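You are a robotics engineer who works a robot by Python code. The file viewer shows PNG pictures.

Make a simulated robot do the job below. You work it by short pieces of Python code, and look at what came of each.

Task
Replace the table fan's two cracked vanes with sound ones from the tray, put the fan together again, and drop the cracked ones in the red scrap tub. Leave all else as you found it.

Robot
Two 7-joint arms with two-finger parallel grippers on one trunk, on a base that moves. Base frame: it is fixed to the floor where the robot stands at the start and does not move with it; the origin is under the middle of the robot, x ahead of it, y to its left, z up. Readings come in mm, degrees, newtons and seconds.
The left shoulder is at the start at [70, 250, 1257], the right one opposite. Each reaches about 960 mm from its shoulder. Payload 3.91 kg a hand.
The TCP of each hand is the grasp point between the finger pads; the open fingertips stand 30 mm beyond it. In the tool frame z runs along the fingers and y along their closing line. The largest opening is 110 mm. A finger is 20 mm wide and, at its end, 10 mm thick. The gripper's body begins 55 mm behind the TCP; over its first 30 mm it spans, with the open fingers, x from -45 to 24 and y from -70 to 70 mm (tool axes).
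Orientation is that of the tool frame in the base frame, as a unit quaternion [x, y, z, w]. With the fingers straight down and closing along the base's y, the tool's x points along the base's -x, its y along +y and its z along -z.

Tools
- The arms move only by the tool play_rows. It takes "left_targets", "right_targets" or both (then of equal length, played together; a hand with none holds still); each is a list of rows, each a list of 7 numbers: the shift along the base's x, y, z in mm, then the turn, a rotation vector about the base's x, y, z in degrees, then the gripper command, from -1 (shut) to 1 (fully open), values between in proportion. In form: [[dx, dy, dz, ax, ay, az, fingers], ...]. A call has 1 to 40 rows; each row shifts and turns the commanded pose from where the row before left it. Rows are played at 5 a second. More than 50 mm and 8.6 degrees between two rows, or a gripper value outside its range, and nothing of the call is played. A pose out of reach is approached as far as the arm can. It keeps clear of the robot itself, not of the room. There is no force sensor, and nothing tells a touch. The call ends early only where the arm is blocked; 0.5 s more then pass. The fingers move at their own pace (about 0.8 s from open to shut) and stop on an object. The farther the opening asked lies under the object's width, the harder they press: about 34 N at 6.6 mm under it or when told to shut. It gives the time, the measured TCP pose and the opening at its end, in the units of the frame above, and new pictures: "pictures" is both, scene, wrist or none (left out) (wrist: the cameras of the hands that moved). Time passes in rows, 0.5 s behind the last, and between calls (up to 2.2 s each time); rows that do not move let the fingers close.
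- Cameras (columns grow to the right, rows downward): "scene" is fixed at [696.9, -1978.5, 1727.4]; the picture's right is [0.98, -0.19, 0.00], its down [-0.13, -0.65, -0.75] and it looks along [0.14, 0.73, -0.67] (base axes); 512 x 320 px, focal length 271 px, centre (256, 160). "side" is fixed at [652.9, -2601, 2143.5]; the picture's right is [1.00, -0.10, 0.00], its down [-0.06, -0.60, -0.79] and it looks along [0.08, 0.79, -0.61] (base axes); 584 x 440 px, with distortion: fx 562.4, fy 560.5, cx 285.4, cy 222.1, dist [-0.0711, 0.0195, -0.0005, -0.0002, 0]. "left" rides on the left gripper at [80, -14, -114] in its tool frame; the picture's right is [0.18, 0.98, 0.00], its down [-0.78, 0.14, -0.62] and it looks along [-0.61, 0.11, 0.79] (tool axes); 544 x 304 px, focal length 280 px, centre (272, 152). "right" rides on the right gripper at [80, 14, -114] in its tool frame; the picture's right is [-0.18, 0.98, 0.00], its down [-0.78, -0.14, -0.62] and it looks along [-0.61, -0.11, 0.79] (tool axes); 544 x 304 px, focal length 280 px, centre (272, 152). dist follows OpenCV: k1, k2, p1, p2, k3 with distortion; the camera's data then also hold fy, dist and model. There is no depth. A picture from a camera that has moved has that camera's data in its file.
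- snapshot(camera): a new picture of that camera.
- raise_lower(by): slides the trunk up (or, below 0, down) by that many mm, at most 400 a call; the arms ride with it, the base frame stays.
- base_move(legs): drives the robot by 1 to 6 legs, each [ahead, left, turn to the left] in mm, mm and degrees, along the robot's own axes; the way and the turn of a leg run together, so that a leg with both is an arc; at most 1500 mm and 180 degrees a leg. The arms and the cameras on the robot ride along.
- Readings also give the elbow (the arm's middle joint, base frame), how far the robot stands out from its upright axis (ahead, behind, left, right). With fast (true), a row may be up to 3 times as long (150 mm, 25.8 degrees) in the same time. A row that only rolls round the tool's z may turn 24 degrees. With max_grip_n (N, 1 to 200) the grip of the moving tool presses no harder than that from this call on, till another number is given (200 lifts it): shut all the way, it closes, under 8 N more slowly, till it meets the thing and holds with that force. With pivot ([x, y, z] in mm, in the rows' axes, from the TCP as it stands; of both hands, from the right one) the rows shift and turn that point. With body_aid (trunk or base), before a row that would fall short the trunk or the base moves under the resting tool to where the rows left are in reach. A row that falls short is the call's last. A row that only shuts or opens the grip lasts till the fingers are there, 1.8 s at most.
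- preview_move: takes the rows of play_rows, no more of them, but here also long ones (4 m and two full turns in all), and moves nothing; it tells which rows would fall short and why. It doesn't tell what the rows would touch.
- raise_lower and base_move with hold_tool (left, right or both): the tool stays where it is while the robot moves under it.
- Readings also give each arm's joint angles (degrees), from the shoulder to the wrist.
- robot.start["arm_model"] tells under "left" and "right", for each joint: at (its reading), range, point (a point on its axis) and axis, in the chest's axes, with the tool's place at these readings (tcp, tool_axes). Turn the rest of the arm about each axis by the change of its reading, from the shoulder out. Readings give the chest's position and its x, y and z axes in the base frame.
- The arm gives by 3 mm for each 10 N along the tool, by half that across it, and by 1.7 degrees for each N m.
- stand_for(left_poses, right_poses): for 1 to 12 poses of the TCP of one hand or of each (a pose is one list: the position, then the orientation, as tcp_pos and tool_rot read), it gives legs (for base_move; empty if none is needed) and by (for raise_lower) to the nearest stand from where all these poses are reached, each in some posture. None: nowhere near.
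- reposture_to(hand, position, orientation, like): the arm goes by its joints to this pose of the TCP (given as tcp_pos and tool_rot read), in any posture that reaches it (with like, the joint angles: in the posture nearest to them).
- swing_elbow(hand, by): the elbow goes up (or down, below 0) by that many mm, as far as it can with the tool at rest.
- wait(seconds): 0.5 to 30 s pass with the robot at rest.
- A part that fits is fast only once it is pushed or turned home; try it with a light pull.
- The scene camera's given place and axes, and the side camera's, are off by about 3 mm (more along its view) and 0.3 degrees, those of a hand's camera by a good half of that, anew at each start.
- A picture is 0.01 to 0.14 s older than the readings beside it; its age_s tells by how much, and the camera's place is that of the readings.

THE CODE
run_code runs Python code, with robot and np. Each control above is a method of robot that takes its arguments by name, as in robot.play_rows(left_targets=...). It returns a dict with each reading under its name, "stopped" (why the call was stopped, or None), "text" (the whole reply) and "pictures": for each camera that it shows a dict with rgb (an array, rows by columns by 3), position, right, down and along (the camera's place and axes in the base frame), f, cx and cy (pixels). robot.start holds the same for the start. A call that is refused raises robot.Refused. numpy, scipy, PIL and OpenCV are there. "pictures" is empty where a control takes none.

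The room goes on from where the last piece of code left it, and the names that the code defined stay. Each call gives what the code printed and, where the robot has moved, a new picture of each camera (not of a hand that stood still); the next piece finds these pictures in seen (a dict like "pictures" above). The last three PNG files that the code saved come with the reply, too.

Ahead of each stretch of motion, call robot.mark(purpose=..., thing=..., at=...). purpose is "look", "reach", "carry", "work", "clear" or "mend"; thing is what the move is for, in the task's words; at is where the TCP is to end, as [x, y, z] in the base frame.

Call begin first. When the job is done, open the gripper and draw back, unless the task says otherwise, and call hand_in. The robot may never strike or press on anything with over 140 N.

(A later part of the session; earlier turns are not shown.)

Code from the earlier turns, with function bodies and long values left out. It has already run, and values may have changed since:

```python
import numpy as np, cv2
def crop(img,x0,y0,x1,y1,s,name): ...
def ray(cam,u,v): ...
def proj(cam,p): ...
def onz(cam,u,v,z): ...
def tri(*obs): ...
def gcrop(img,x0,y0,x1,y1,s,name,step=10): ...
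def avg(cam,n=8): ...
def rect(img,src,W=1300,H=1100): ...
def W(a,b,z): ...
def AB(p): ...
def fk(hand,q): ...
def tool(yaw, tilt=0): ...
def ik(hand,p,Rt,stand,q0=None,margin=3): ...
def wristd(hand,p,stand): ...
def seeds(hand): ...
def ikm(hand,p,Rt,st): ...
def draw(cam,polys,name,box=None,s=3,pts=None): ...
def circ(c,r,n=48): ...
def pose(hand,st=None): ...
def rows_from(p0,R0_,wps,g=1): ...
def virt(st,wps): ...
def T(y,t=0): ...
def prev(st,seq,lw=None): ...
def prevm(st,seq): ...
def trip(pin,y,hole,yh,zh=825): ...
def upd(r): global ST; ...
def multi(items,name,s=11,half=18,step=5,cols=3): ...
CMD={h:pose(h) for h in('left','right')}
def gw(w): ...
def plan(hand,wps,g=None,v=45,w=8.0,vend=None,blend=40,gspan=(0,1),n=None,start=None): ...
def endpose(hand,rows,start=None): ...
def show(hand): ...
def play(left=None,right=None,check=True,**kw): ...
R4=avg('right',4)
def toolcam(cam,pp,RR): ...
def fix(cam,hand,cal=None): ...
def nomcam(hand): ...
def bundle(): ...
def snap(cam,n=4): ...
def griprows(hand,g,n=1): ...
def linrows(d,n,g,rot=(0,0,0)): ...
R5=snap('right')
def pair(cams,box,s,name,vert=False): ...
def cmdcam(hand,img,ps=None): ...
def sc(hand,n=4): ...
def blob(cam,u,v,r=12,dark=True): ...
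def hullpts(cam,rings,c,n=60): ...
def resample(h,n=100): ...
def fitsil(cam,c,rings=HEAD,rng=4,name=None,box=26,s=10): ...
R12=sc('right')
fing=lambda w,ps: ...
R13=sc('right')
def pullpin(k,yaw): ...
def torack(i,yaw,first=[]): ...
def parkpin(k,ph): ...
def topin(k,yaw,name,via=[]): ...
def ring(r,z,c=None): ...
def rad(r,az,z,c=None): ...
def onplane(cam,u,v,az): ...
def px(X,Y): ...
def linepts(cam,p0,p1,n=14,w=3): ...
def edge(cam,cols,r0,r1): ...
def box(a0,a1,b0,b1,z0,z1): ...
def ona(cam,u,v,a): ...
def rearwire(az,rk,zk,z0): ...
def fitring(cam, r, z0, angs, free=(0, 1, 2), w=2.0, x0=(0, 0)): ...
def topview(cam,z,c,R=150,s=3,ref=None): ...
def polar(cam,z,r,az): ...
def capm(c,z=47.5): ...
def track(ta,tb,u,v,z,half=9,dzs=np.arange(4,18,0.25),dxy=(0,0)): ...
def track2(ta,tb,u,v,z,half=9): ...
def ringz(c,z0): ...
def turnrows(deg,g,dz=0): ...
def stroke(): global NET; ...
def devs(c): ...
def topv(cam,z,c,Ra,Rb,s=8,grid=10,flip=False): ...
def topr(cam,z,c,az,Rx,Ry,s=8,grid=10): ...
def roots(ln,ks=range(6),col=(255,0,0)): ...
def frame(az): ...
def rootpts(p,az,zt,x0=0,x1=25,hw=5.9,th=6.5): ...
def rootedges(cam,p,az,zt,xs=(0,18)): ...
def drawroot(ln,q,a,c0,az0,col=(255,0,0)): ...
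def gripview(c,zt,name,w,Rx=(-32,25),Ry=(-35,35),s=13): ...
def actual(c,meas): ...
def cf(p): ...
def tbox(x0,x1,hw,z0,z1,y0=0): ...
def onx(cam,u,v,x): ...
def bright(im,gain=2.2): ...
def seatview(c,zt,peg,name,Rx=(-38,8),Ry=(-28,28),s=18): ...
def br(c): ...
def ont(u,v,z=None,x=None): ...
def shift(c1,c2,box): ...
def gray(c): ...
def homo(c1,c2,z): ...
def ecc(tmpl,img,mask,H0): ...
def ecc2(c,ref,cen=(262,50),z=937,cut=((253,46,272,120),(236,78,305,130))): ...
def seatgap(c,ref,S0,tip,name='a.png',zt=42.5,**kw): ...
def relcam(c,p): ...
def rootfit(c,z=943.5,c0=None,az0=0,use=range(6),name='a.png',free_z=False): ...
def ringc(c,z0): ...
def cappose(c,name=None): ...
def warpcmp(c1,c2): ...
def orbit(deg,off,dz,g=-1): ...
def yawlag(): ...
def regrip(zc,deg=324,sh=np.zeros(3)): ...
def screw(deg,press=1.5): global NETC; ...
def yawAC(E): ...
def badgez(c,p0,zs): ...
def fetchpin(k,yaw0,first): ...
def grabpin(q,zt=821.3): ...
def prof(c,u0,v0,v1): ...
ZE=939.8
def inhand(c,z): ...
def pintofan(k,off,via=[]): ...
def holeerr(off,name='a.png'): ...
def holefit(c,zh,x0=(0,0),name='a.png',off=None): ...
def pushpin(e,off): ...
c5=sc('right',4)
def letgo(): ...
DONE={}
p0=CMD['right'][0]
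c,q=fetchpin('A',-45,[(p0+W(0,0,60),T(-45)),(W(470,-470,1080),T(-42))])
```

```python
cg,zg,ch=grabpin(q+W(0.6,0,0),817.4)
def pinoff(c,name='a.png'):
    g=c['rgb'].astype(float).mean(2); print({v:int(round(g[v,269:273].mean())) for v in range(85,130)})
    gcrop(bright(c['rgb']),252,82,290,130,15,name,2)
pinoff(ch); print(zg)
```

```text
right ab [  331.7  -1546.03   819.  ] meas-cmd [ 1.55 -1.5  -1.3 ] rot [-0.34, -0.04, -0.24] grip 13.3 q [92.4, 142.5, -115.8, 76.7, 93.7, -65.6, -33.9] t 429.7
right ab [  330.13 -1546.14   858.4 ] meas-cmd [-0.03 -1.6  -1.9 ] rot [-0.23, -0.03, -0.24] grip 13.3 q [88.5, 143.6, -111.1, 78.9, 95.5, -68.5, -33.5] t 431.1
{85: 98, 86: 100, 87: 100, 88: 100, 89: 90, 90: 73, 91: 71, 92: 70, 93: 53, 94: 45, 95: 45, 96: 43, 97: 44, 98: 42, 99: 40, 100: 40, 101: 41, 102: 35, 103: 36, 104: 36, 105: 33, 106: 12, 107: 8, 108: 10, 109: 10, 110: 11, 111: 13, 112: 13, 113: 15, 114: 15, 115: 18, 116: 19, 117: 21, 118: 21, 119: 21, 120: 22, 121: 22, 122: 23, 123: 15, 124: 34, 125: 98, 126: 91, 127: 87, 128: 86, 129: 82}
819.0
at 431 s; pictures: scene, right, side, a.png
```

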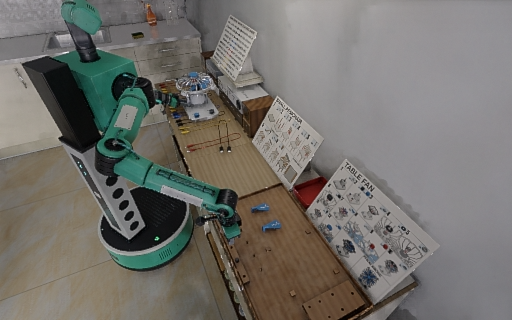

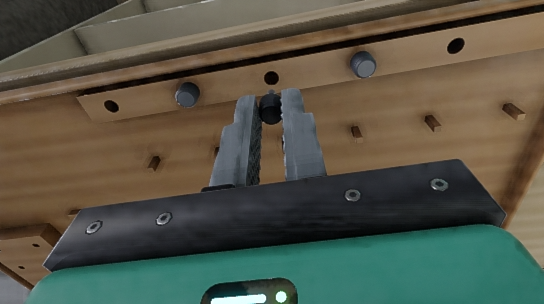

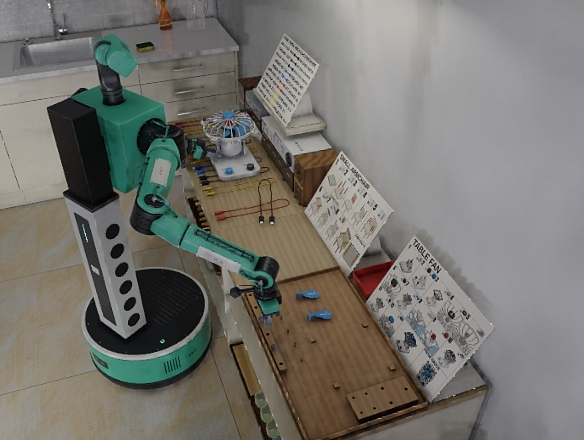

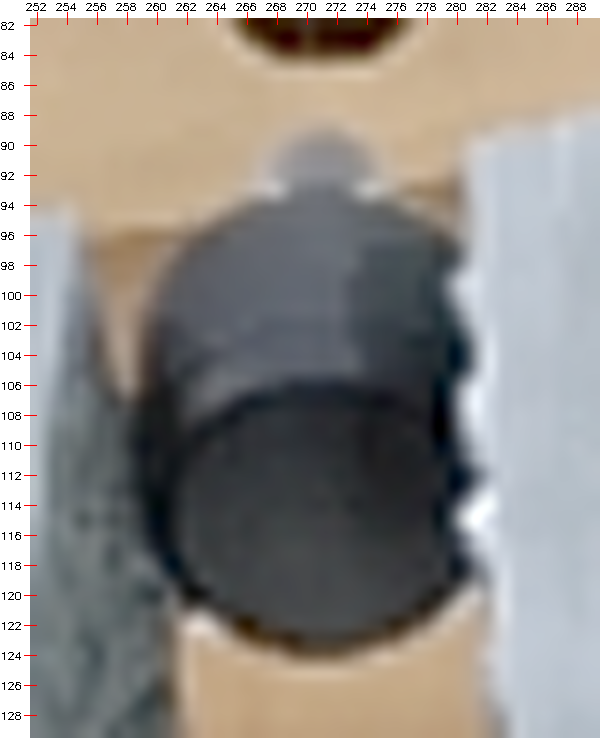

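```python
def offfrom(z,utip,vtip,vfar):
    t=ont(utip,vtip,z+26.2)-[2.9,0,0]; f=ont(utip,vfar,z+1.3)+[7.25,0,0]; print(t,f); return np.array([(t[0]+f[0])/2,t[1]-0.1,z])
print(offfrom(26,271.3,89.3,122.6))
OFF=offfrom(21,271.1,89.1,124.3); print(OFF)
c=pintofan('A',OFF); RQ1=c
h=holefit(c,pose('right')[0][2]-ZE,off=OFF); print(h,h[:2]-OFF[:2])
```

```text
[-2.06  0.36 52.2 ] [-1.21 -1.28 27.3 ]
[-1.64  0.26 26.  ]
[ 0.44  0.69 47.2 ] [ 0.77 -1.03 22.3 ]
[ 0.6   0.59 21.  ]
right ab [ 616.58 -544.4   995.7 ] meas-cmd [ 2.58 -2.05 -0.3 ] rot [0.06, 0.22, -0.09] grip 13.3 q [82.2, 28.3, -77.3, 85.0, 82.2, -98.1, 132.6] t 438.7
ear at tool z 55.90000000000009 tip over ear 8.700000000000092
[ 4.5 -0.4  4.1] [ 3.9  -0.99]
at 439 s; pictures: scene, right, side, a.png
```

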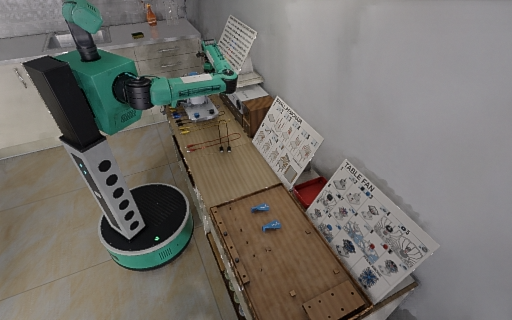

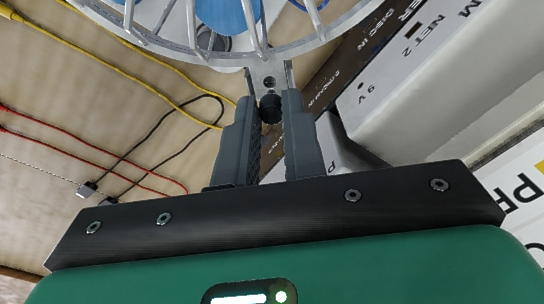

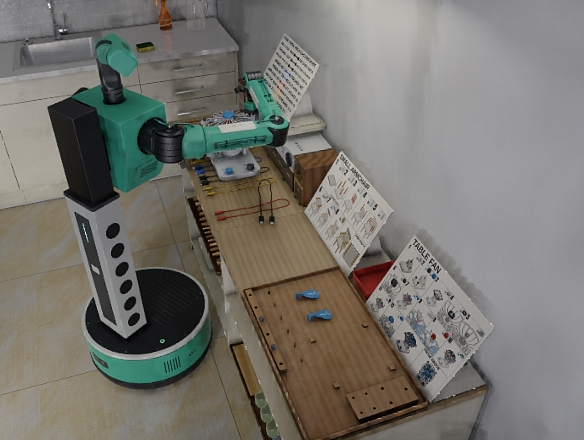

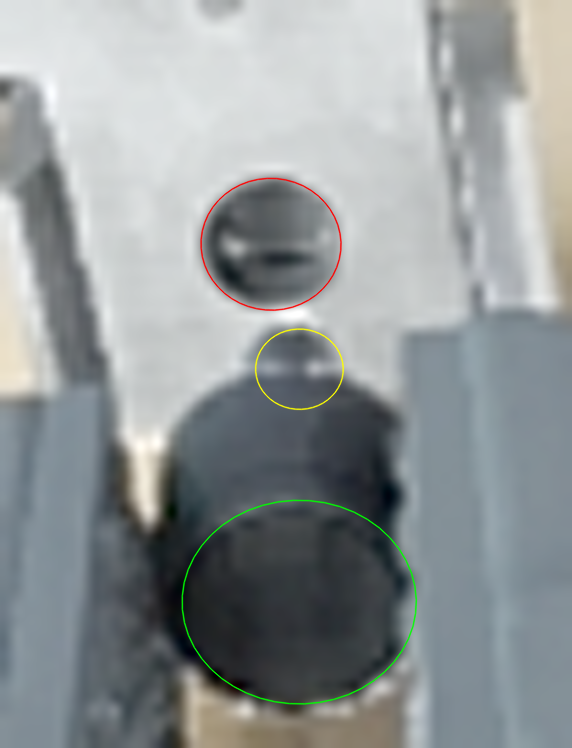

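```python
OFF[1]=0.35
def nearhole(h,off,hgt=3.0):
    Rm=CMD['right'][1]; dz=pose('right')[0][2]-(ZE+off[2]+26.2+hgt)
    play(right=linrows(Rm@np.r_[h[:2]-off[:2],dz],2,-1))
    c=sc('right',6); zh=pose('right')[0][2]-ZE; h=holefit(c,zh,off=off); print('tip over ear',zh-off[2]-26.2,'err',h[:2]-off[:2],h[2]); return c,h
c,h=nearhole(h,OFF,3.5)
```

```text
right ab [ 612.72 -540.19  989.1 ] meas-cmd [ 2.   -0.07 -1.7 ] rot [-0.05, 0.25, -0.09] grip 13.3 q [81.7, 27.8, -77.5, 85.0, 81.9, -97.8, 133.1] t 439.6
tip over ear 2.100000000000069 err [-0.2  -0.45] 3.9
at 440 s; pictures: scene, right, side, a.png
```

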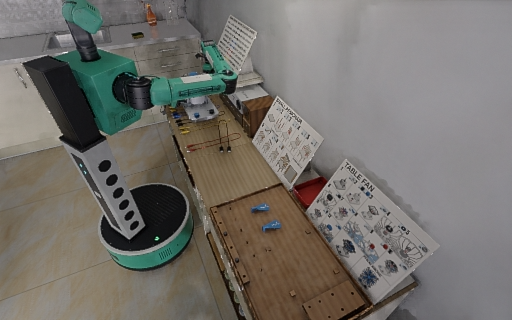

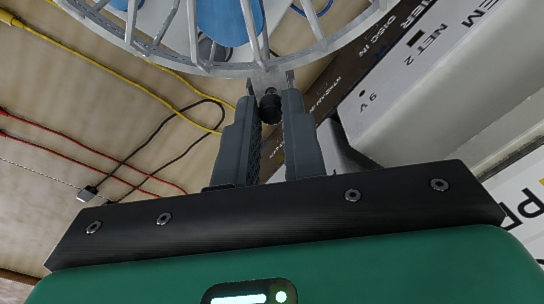

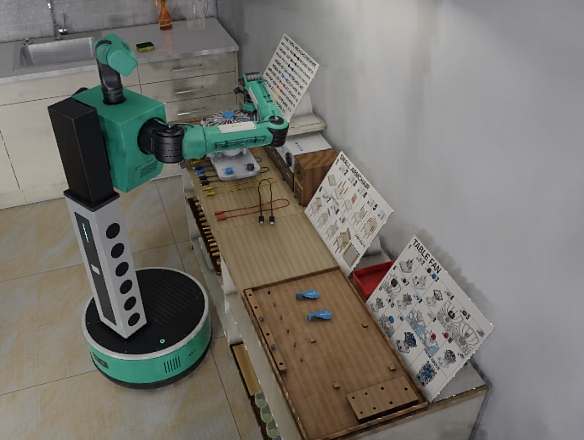

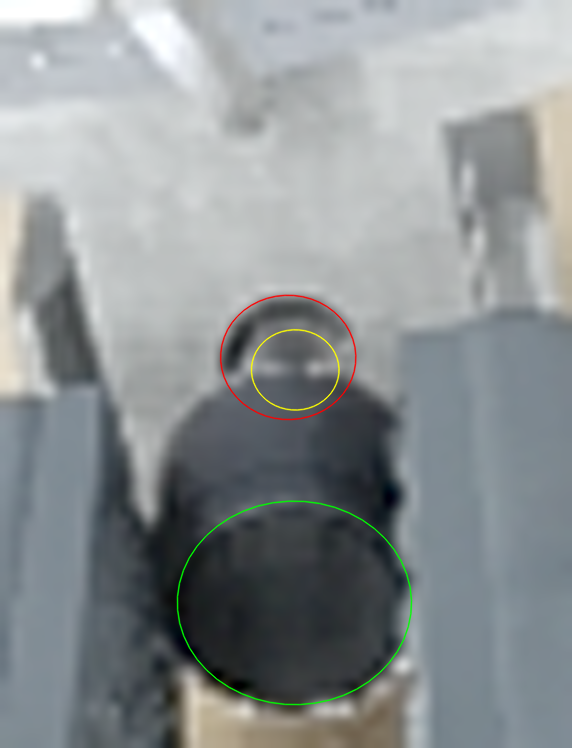

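```python
def seatpin(e,off,ref=None):
    Rm=CMD['right'][1]; zs=ZE+off[2]+13.2; b0=pose('right')[0][2]-CMD['right'][0][2]; dz=pose('right')[0][2]-(zs+8.5)
    play(right=linrows(Rm@np.r_[e,1.0],1,-1)+linrows([0,0,-(dz-1.0)],2,-1))
    dv=pose('right')[0][2]-(zs+8.5); c1=sc('right',3); print('above expected',round(dv,1),'seat z',zs)
    if dv>2.6:
        pair([br(c1)],(245,60,297,130),9,'a.png'); return None
    robot.mark(purpose='work',thing='guard pin (press it home)',at=np.r_[CMD['right'][0][:2],zs].tolist())
    play(right=linrows([0,0,zs-9.0-CMD['right'][0][2]],7,-1)); c2=sc('right',4); z2=pose('right')[0][2]
    robot.mark(purpose='work',thing='guard pin (light pull to check it)',at=np.r_[CMD['right'][0][:2],zs].tolist())
    play(right=linrows([0,0,z2+2.0-CMD['right'][0][2]],3,-1)); c3=sc('right',4)
    print('z pressed',z2,'pulled',pose('right')[0][2],'ear shift',shift(c2,c3,(250,66,292,90)),'pin shift',shift(c1,c2,(260,98,280,126)),shift(c2,c3,(260,98,280,126)))
    pair([br(c1),br(c2),br(c3)]+([br(ref)] if ref else []),(245,60,297,130),6,'a.png'); return c2,c3
res=seatpin([-0.2,-0.4],OFF,R13)
```

```text
right ab [ 612.83 -540.94  986.1 ] meas-cmd [ 2.25 -0.4   1.9 ] rot [0.0, 0.0, -0.09] grip 13.3 q [81.3, 27.8, -77.6, 85.0, 81.4, -97.4, 133.0] t 440.4
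above expected 3.6 seat z 974.0
at 440 s; pictures: scene, right, side, a.png
```

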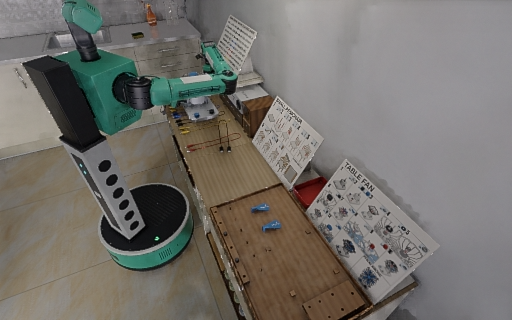

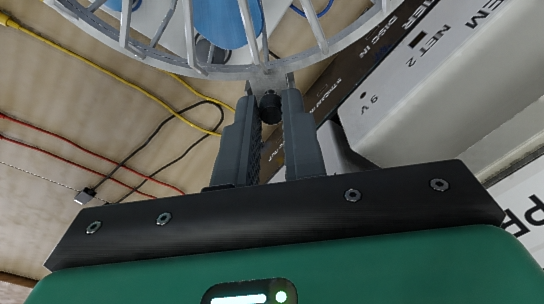

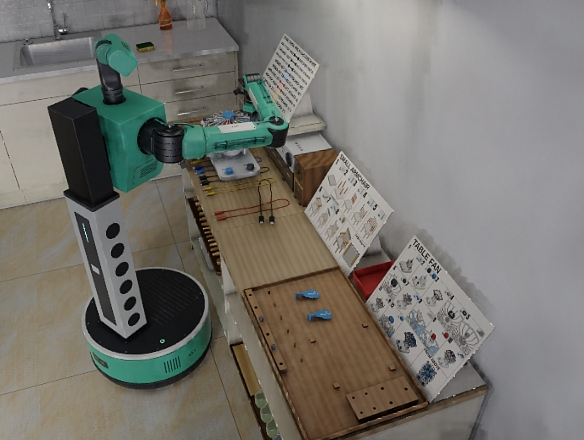

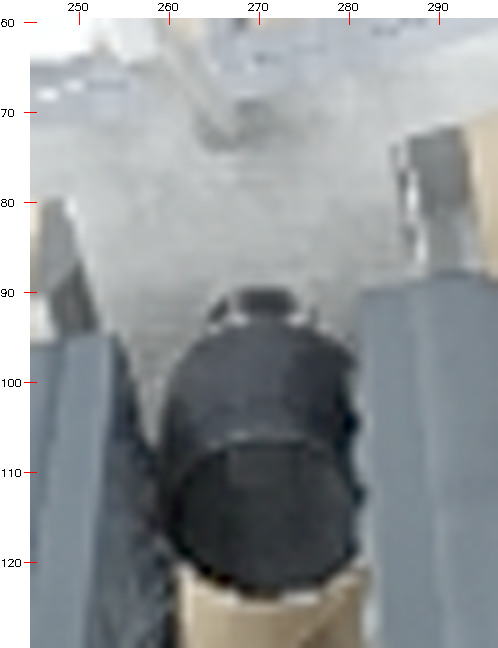

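```python
robot.mark(purpose='work',thing='guard pin (press it home)',at=np.r_[CMD['right'][0][:2],976].tolist())
c1=sc('right',3)
play(right=linrows([0,0,-6],3,-1)); c2=sc('right',4)
pair([br(c1),br(c2),br(R13)],(245,60,297,130),8,'a.png')
```

```text
right ab [ 612.62 -540.58  980.4 ] meas-cmd [ 2.04 -0.03  2.2 ] rot [0.0, 0.0, -0.09] grip 13.3 q [81.0, 27.8, -77.7, 84.9, 81.1, -97.1, 132.9] t 441.2
at 441 s; pictures: scene, right, side, a.png
```

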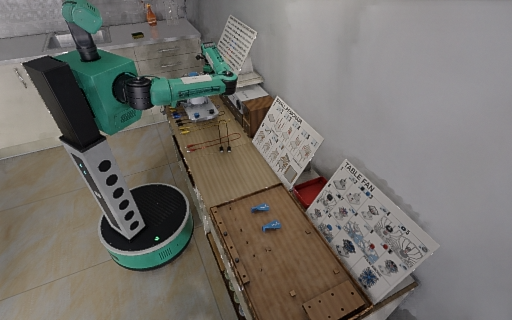

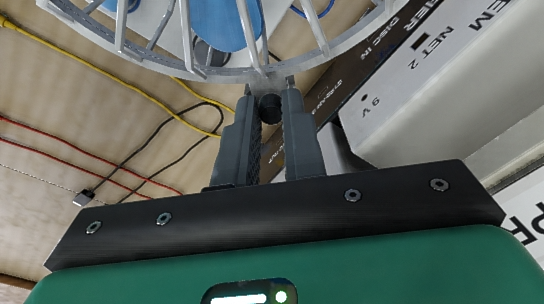

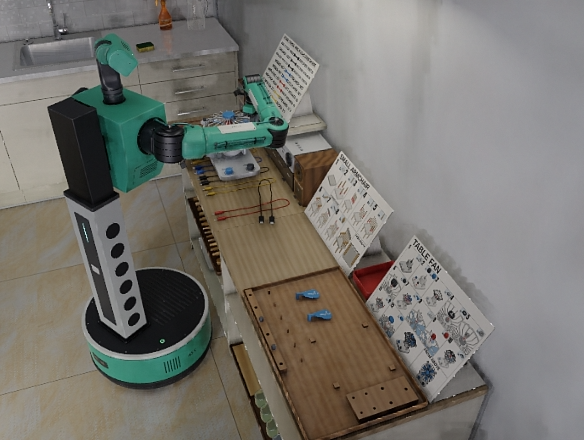

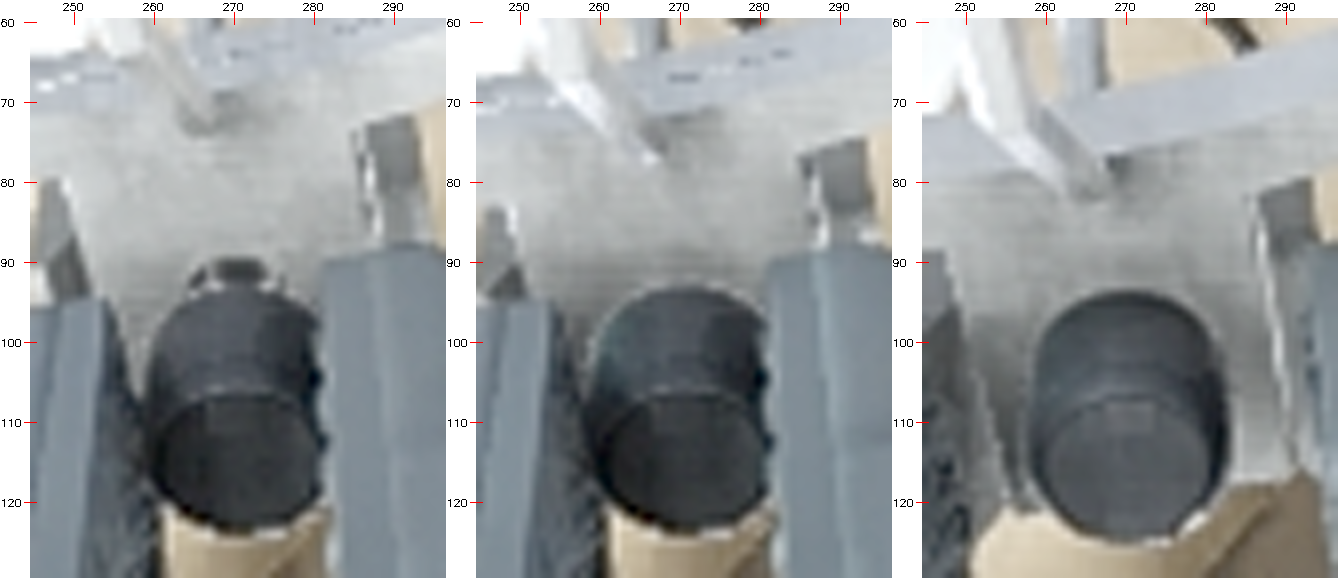

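```python
def presshome(zs,ref=None,over=9.0,box=(250,64,292,90)):
    n=max(2,int(round((CMD['right'][0][2]-(zs-over))/2.4)))
    play(right=linrows([0,0,zs-over-CMD['right'][0][2]],n,-1)); c2=sc('right',4); z2=pose('right')[0][2]
    robot.mark(purpose='work',thing='guard pin (light pull to check it)',at=np.r_[CMD['right'][0][:2],zs].tolist())
    play(right=linrows([0,0,z2+2.5-CMD['right'][0][2]],3,-1)); c3=sc('right',4)
    print('z pressed',z2,'pulled',pose('right')[0][2],'ear shift',shift(c2,c3,box),'pin shift',shift(c2,c3,(260,98,280,126)))
    pair([br(c2),br(c3)]+([br(ref)] if ref else []),(245,60,297,130),8,'a.png'); return c2,c3
res=presshome(974.4,R13)
```

```text
right ab [ 612.64 -538.93  974.8 ] meas-cmd [2.05 1.62 9.4 ] rot [0.3, -0.2, -0.09] grip 13.3 q [80.3, 27.9, -77.8, 85.0, 80.4, -96.4, 132.8] t 442.5
right ab [ 612.69 -538.74  974.9 ] meas-cmd [ 2.1   1.81 -2.4 ] rot [0.11, -0.03, -0.09] grip 13.3 q [80.3, 27.9, -77.6, 85.2, 80.5, -96.8, 133.0] t 443.4
z pressed 974.8 pulled 974.9 ear shift [-0.05, 0.23, 0.99] pin shift [0.06, 0.03, 0.99]
at 443 s; pictures: scene, right, side, a.png
```

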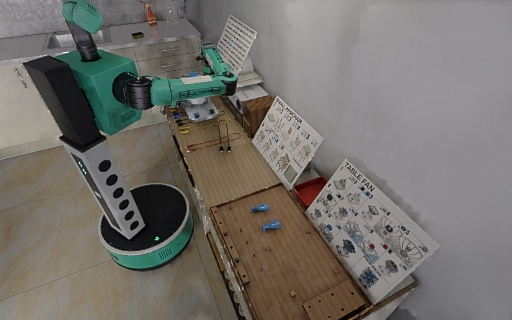

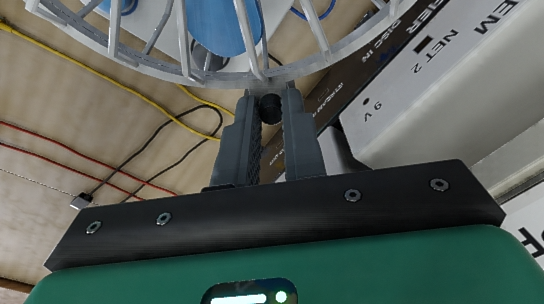

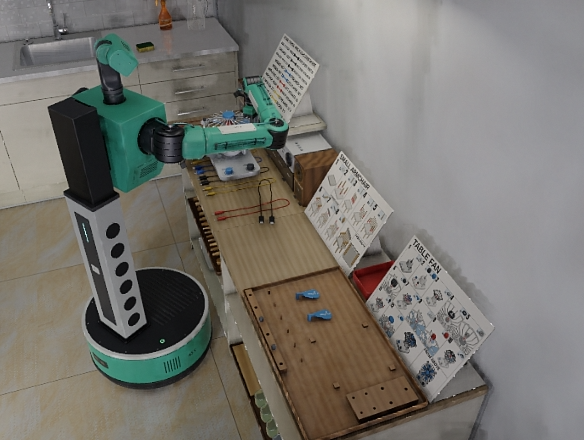

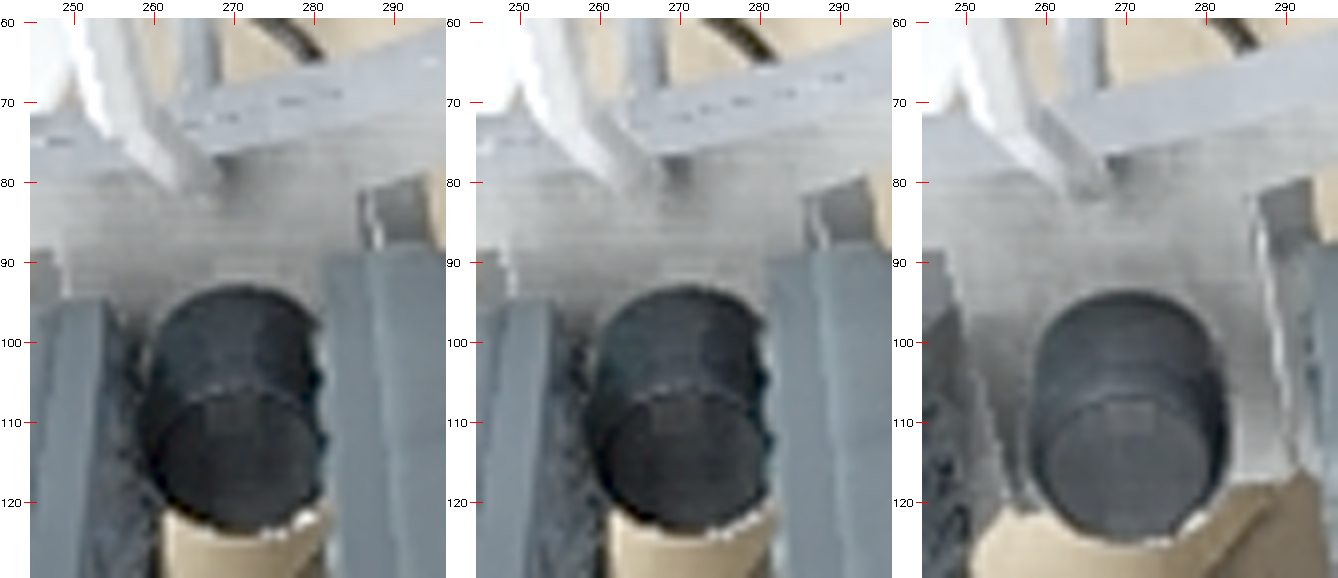

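```python
DONE['A']=letgo(); pair([br(R12),br(DONE['A'])],(245,50,297,115),9,'b.png')
p0=CMD['right'][0]
c,q=fetchpin('B',-45,[(p0+W(0,0,50),T(-45))])
```

```text
right ab [ 610.12 -540.24  995.7 ] meas-cmd [-0.46  0.31 -1.7 ] rot [0.11, -0.03, -0.09] grip 26.2 q [82.8, 28.0, -77.8, 85.5, 82.7, -98.0, 133.5] t 444.9
right ab [  332.41 -1483.8    846.  ] meas-cmd [ 2.5  -0.14 -2.  ] rot [0.07, 0.36, -0.24] grip 29.7 q [73.3, 141.4, -117.7, 91.4, 105.3, -52.6, -26.2] t 451.8
head [  329.16 -1483.78   800.2 ]
at 452 s; pictures: scene, right, side, b.png, a.png
```

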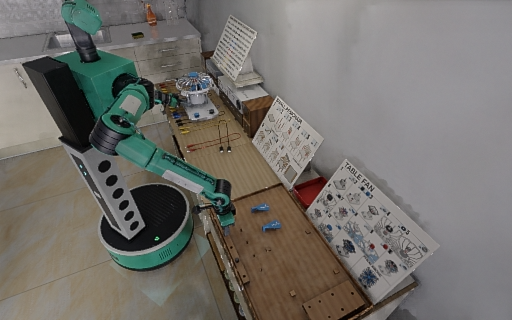

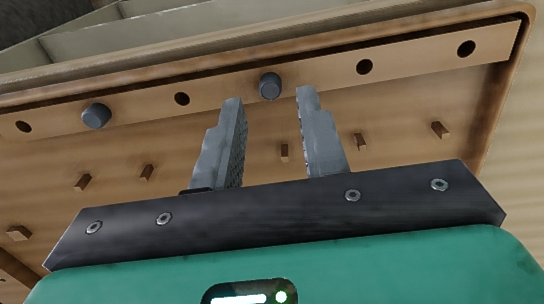

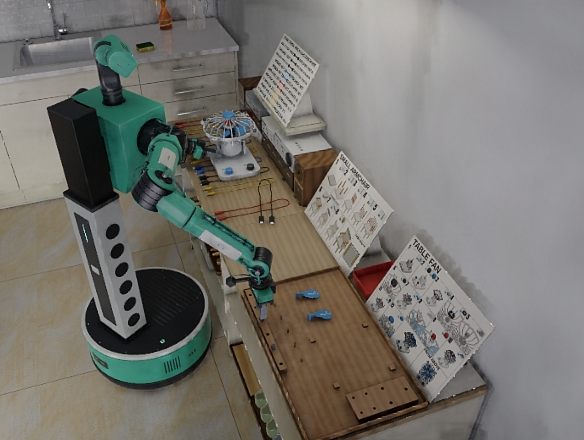

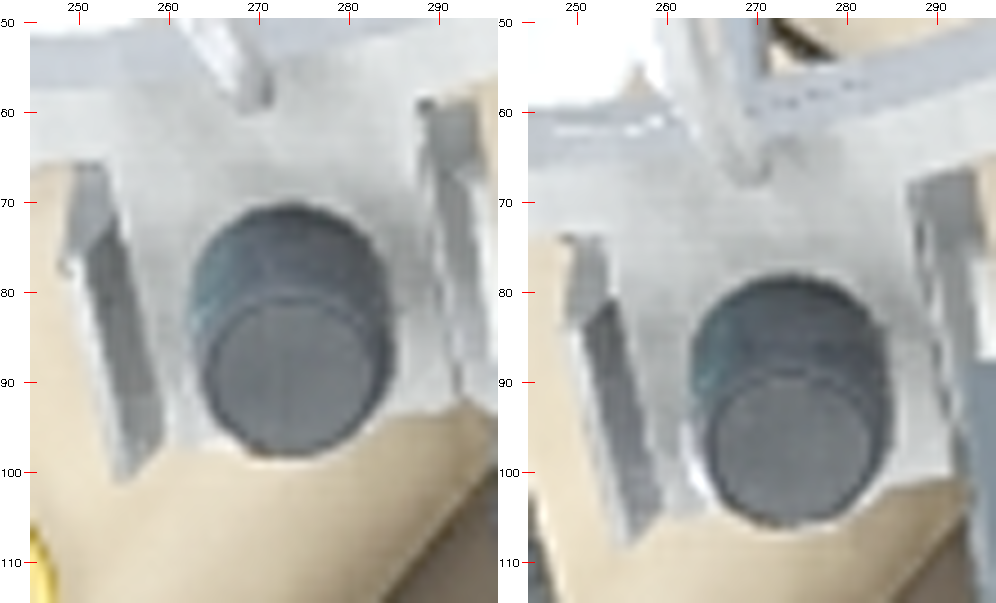

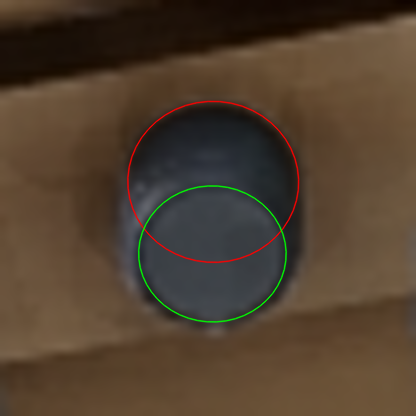

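```python
cg,zg,ch=grabpin(q+W(0.8,0,0),818.2)
pinoff(ch); print(zg)
```

```text
right ab [  328.5  -1482.58   819.8 ] meas-cmd [ 0.73  1.07 -0.4 ] rot [-0.04, 0.34, -0.24] grip 13.6 q [73.1, 138.8, -122.7, 89.9, 107.2, -47.6, -27.0] t 454.4
right ab [  328.2  -1483.33   859.2 ] meas-cmd [ 0.43  0.32 -1.  ] rot [0.07, 0.36, -0.24] grip 13.6 q [69.5, 141.3, -117.4, 92.3, 108.7, -50.8, -27.5] t 455.7
{85: 8, 86: 8, 87: 5, 88: 28, 89: 97, 90: 100, 91: 98, 92: 67, 93: 63, 94: 66, 95: 77, 96: 55, 97: 54, 98: 52, 99: 48, 100: 46, 101: 43, 102: 39, 103: 35, 104: 31, 105: 27, 106: 25, 107: 25, 108: 25, 109: 12, 110: 17, 111: 19, 112: 19, 113: 20, 114: 20, 115: 22, 116: 24, 117: 26, 118: 27, 119: 27, 120: 27, 121: 29, 122: 29, 123: 30, 124: 31, 125: 27, 126: 31, 127: 94, 128: 89, 129: 87}
819.8
at 456 s; pictures: scene, right, side, a.png
```

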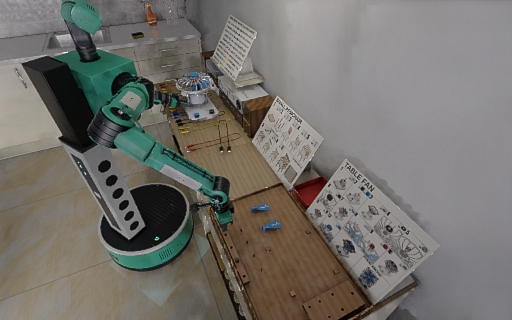

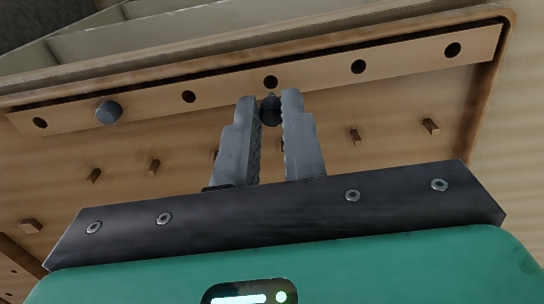

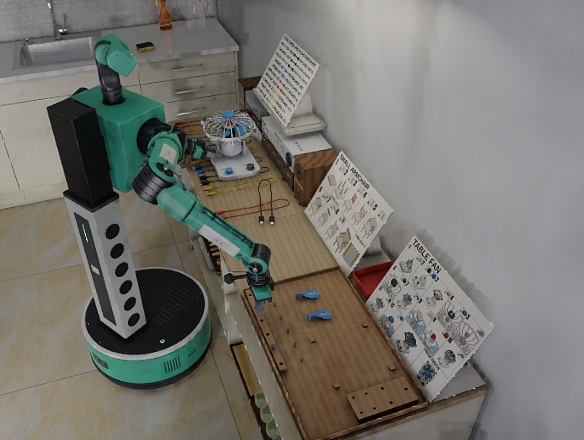

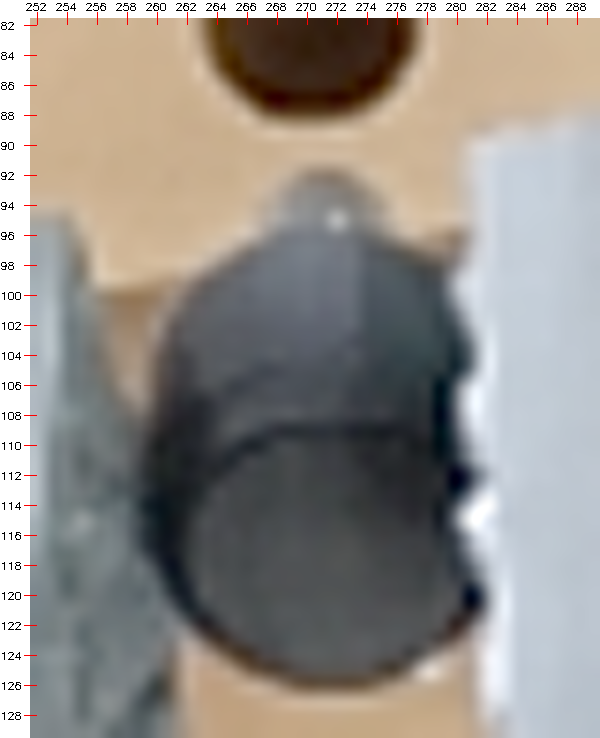

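```python
OFF=offfrom(21.7,271.2,91.6,126.4); OFF[1]-=0.2; print(OFF)
ZE=941.0
c=pintofan('B',OFF,via=[(W(605,-470,1075),T(45))]); RQ2=c
h=holefit(c,pose('right')[0][2]-ZE,off=OFF); print(h,h[:2]-OFF[:2])
```

```text
[-1.57  0.39 47.9 ] [-1.09 -1.31 23.  ]
[-1.33  0.09 21.7 ]
right ab [ 614.54 -357.45  997.  ] meas-cmd [ 2.92  0.56 -0.9 ] rot [-0.11, 0.2, -0.01] grip 13.6 q [88.3, -2.4, -82.7, 41.4, 83.4, -93.5, 30.6] t 464.0
ear at tool z 56.0 tip over ear 8.099999999999998
[2.  1.1 3.9] [3.33 1.01]
at 464 s; pictures: scene, right, side, a.png
```

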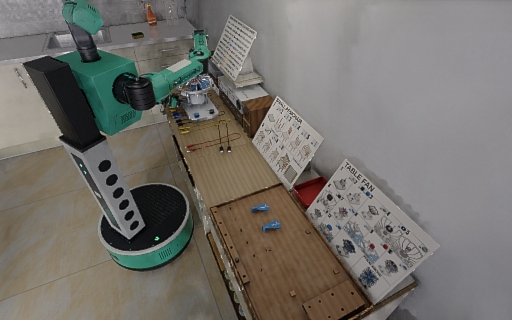

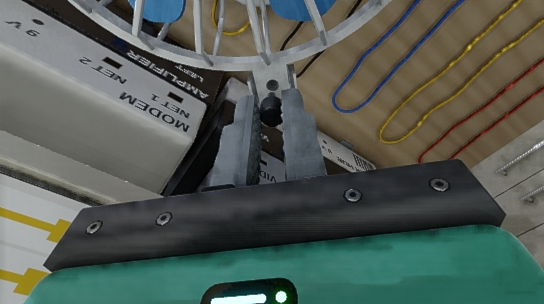

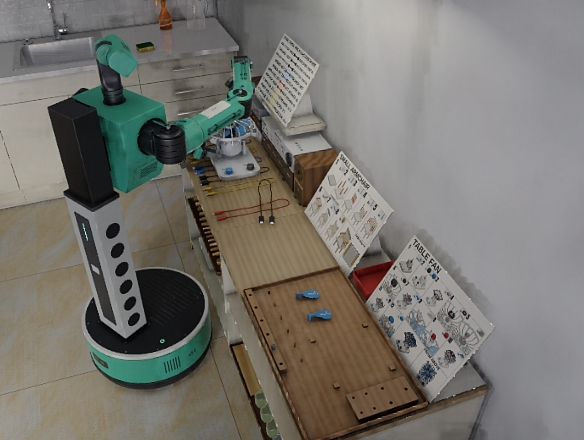

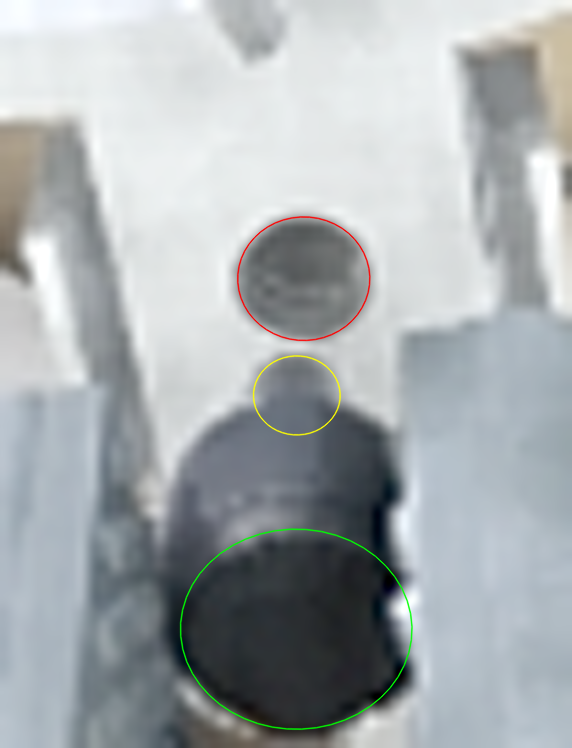

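```python
c,h=nearhole(h,OFF,3.5)
```

```text
right ab [ 610.21 -359.42  992.7 ] meas-cmd [ 1.65  0.23 -0.6 ] rot [-0.11, 0.2, -0.01] grip 13.6 q [87.8, -1.7, -82.8, 43.2, 83.2, -93.4, 31.6] t 464.7
tip over ear 3.800000000000047 err [-0.47  0.11] 3.9
at 465 s; pictures: scene, right, side, a.png
```

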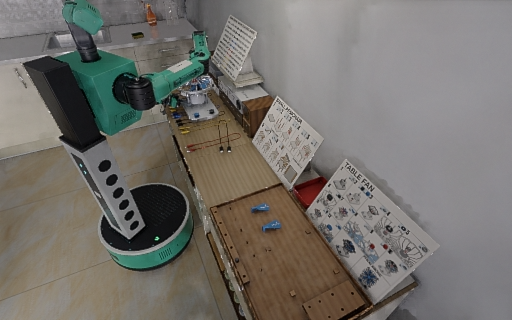

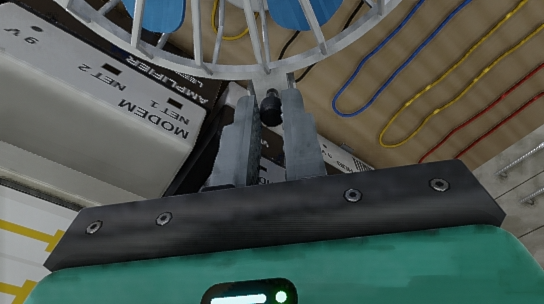

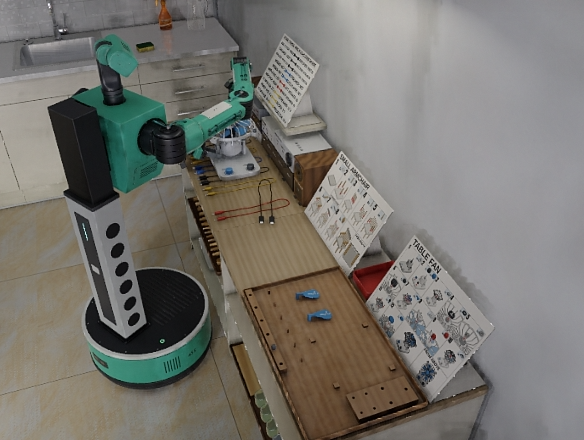

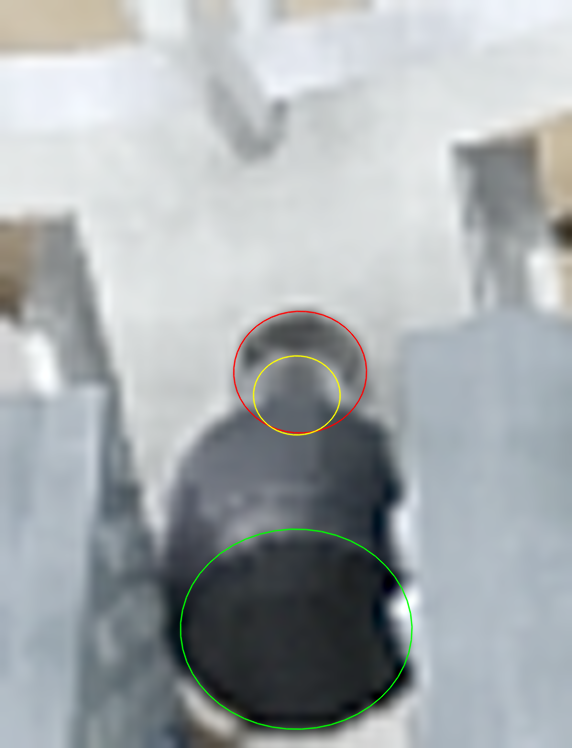

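```python
def seat2(e,off,ref=None):
    Rm=CMD['right'][1]; zs=ZE+off[2]+13.2
    robot.mark(purpose='work',thing='guard pin (press it home)',at=np.r_[CMD['right'][0][:2],zs].tolist())
    dz=CMD['right'][0][2]-(zs+4.5)
    play(right=linrows(Rm@np.r_[e,2.0],1,-1)+linrows([0,0,-(dz-2.0)],4,-1))
    left=pose('right')[0][2]-zs; print('left to go',round(left,1))
    if left>8.6:
        pair([br(sc('right',4))],(245,60,297,130),9,'a.png'); return None
    return presshome(zs,ref)
res=seat2([-0.3,0.1],OFF,R13)
```

```text
right ab [ 611.   -357.56  981.5 ] meas-cmd [2.3 1.8 1.1] rot [-0.1, -0.06, -0.01] grip 13.6 q [86.8, -1.7, -83.8, 43.2, 83.0, -91.9, 31.8] t 466.0
left to go 5.6
right ab [ 610.28 -359.54  974.6 ] meas-cmd [ 1.58 -0.18  7.7 ] rot [0.06, -0.1, -0.01] grip 13.6 q [86.2, -1.8, -83.7, 42.8, 82.5, -91.3, 31.5] t 467.4
right ab [ 610.52 -359.4   974.7 ] meas-cmd [ 1.82 -0.03 -2.4 ] rot [-0.21, 0.14, 0.05] grip 13.6 q [86.3, -1.8, -83.5, 43.1, 82.5, -91.8, 31.7] t 468.3
z pressed 974.6 pulled 974.7 ear shift [0.32, -0.4, 0.95] pin shift [-0.01, -0.24, 0.97]
at 468 s; pictures: scene, right, side, a.png
```

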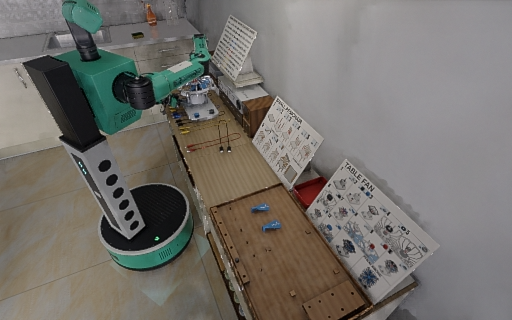

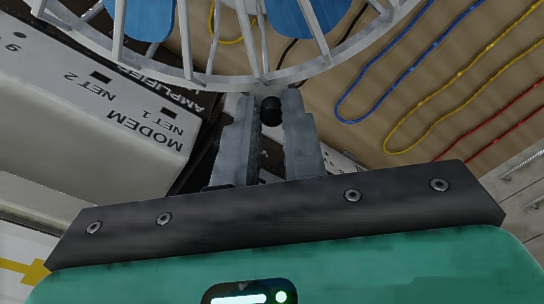

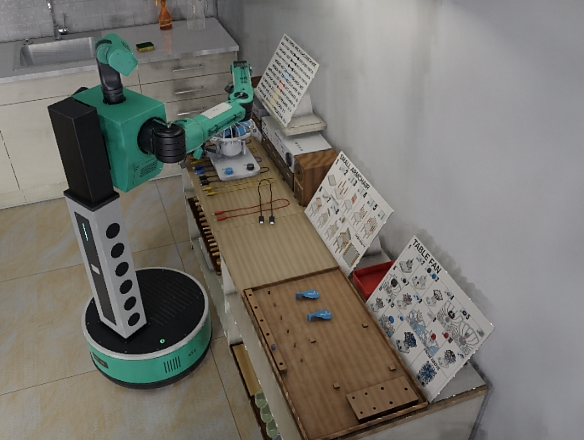

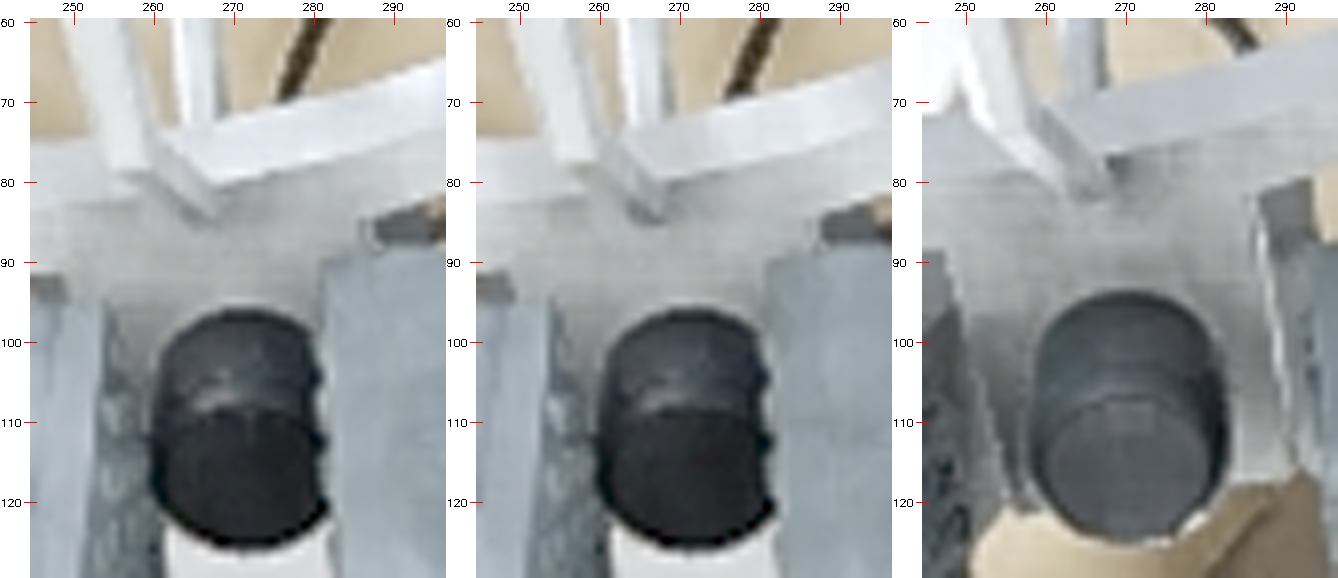

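```python
DONE['B']=letgo(); pair([br(DONE['A']),br(DONE['B'])],(245,50,297,115),9,'b.png')
p0=CMD['right'][0]
c,q=fetchpin('D',45,[(p0+W(0,0,65),T(45)),(W(605,-470,1075),T(42))])
```

```text
right ab [ 609.76 -357.96  996.6 ] meas-cmd [ 1.06  1.4  -0.6 ] rot [-0.31, 0.09, 0.05] grip 26.3 q [87.7, -1.9, -82.4, 43.0, 82.7, -93.6, 31.7] t 469.8
right ab [  328.48 -1607.61   848.1 ] meas-cmd [-0.52  0.39  0.1 ] rot [-0.13, 0.1, 0.1] grip 29.3 q [93.8, 137.9, -112.4, 61.7, 97.0, -71.2, -44.8] t 478.8
head [  328.09 -1606.73   800.2 ]
at 479 s; pictures: scene, right, side, b.png, a.png
```

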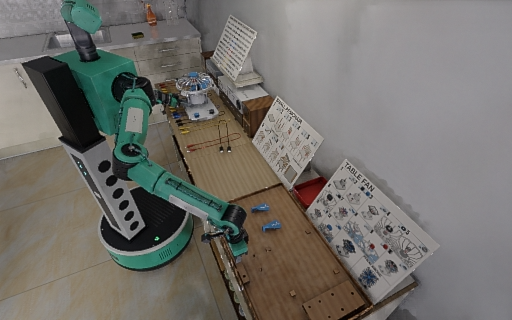

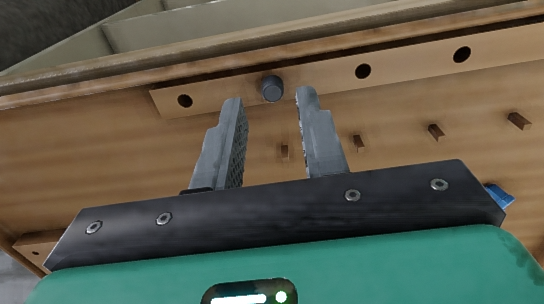

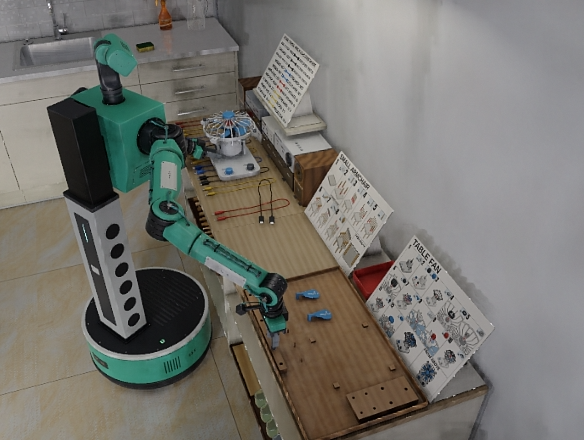

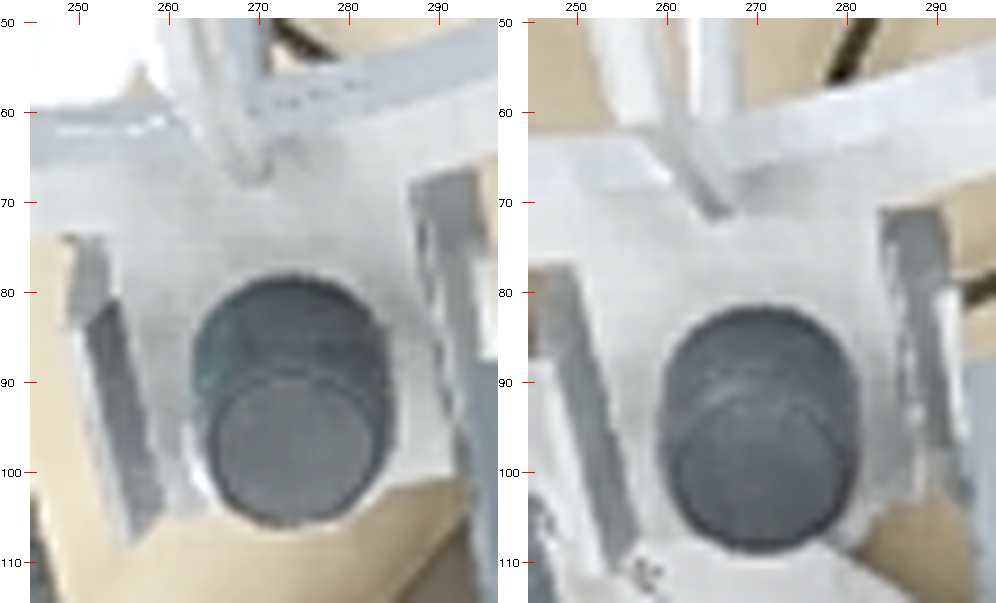

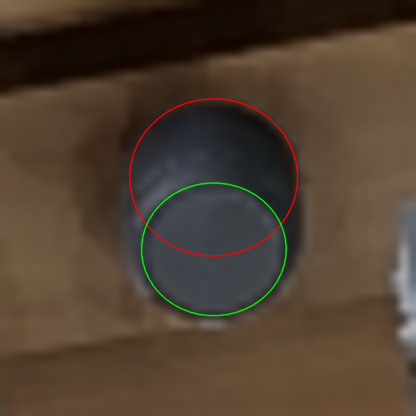

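```python
cg,zg,ch=grabpin(q+W(1.0,0,0),819.8)
pinoff(ch); print(zg)
```

```text
right ab [  331.11 -1606.23   820.1 ] meas-cmd [1.2  0.89 0.4 ] rot [-0.03, 0.23, 0.1] grip 13.5 q [97.3, 137.1, -115.8, 59.7, 96.0, -69.4, -45.3] t 480.6
right ab [  332.01 -1606.36   859.6 ] meas-cmd [ 2.09  0.76 -0.1 ] rot [-0.03, 0.23, 0.1] grip 13.5 q [92.9, 138.0, -111.1, 62.5, 97.0, -72.1, -44.3] t 481.9
{85: 55, 86: 106, 87: 100, 88: 87, 89: 69, 90: 74, 91: 73, 92: 54, 93: 48, 94: 49, 95: 48, 96: 46, 97: 46, 98: 44, 99: 43, 100: 45, 101: 38, 102: 39, 103: 38, 104: 39, 105: 9, 106: 10, 107: 11, 108: 12, 109: 12, 110: 13, 111: 14, 112: 15, 113: 16, 114: 17, 115: 19, 116: 20, 117: 22, 118: 23, 119: 24, 120: 26, 121: 24, 122: 21, 123: 71, 124: 89, 125: 85, 126: 82, 127: 79, 128: 78, 129: 76}
820.1
at 482 s; pictures: scene, right, side, a.png
```

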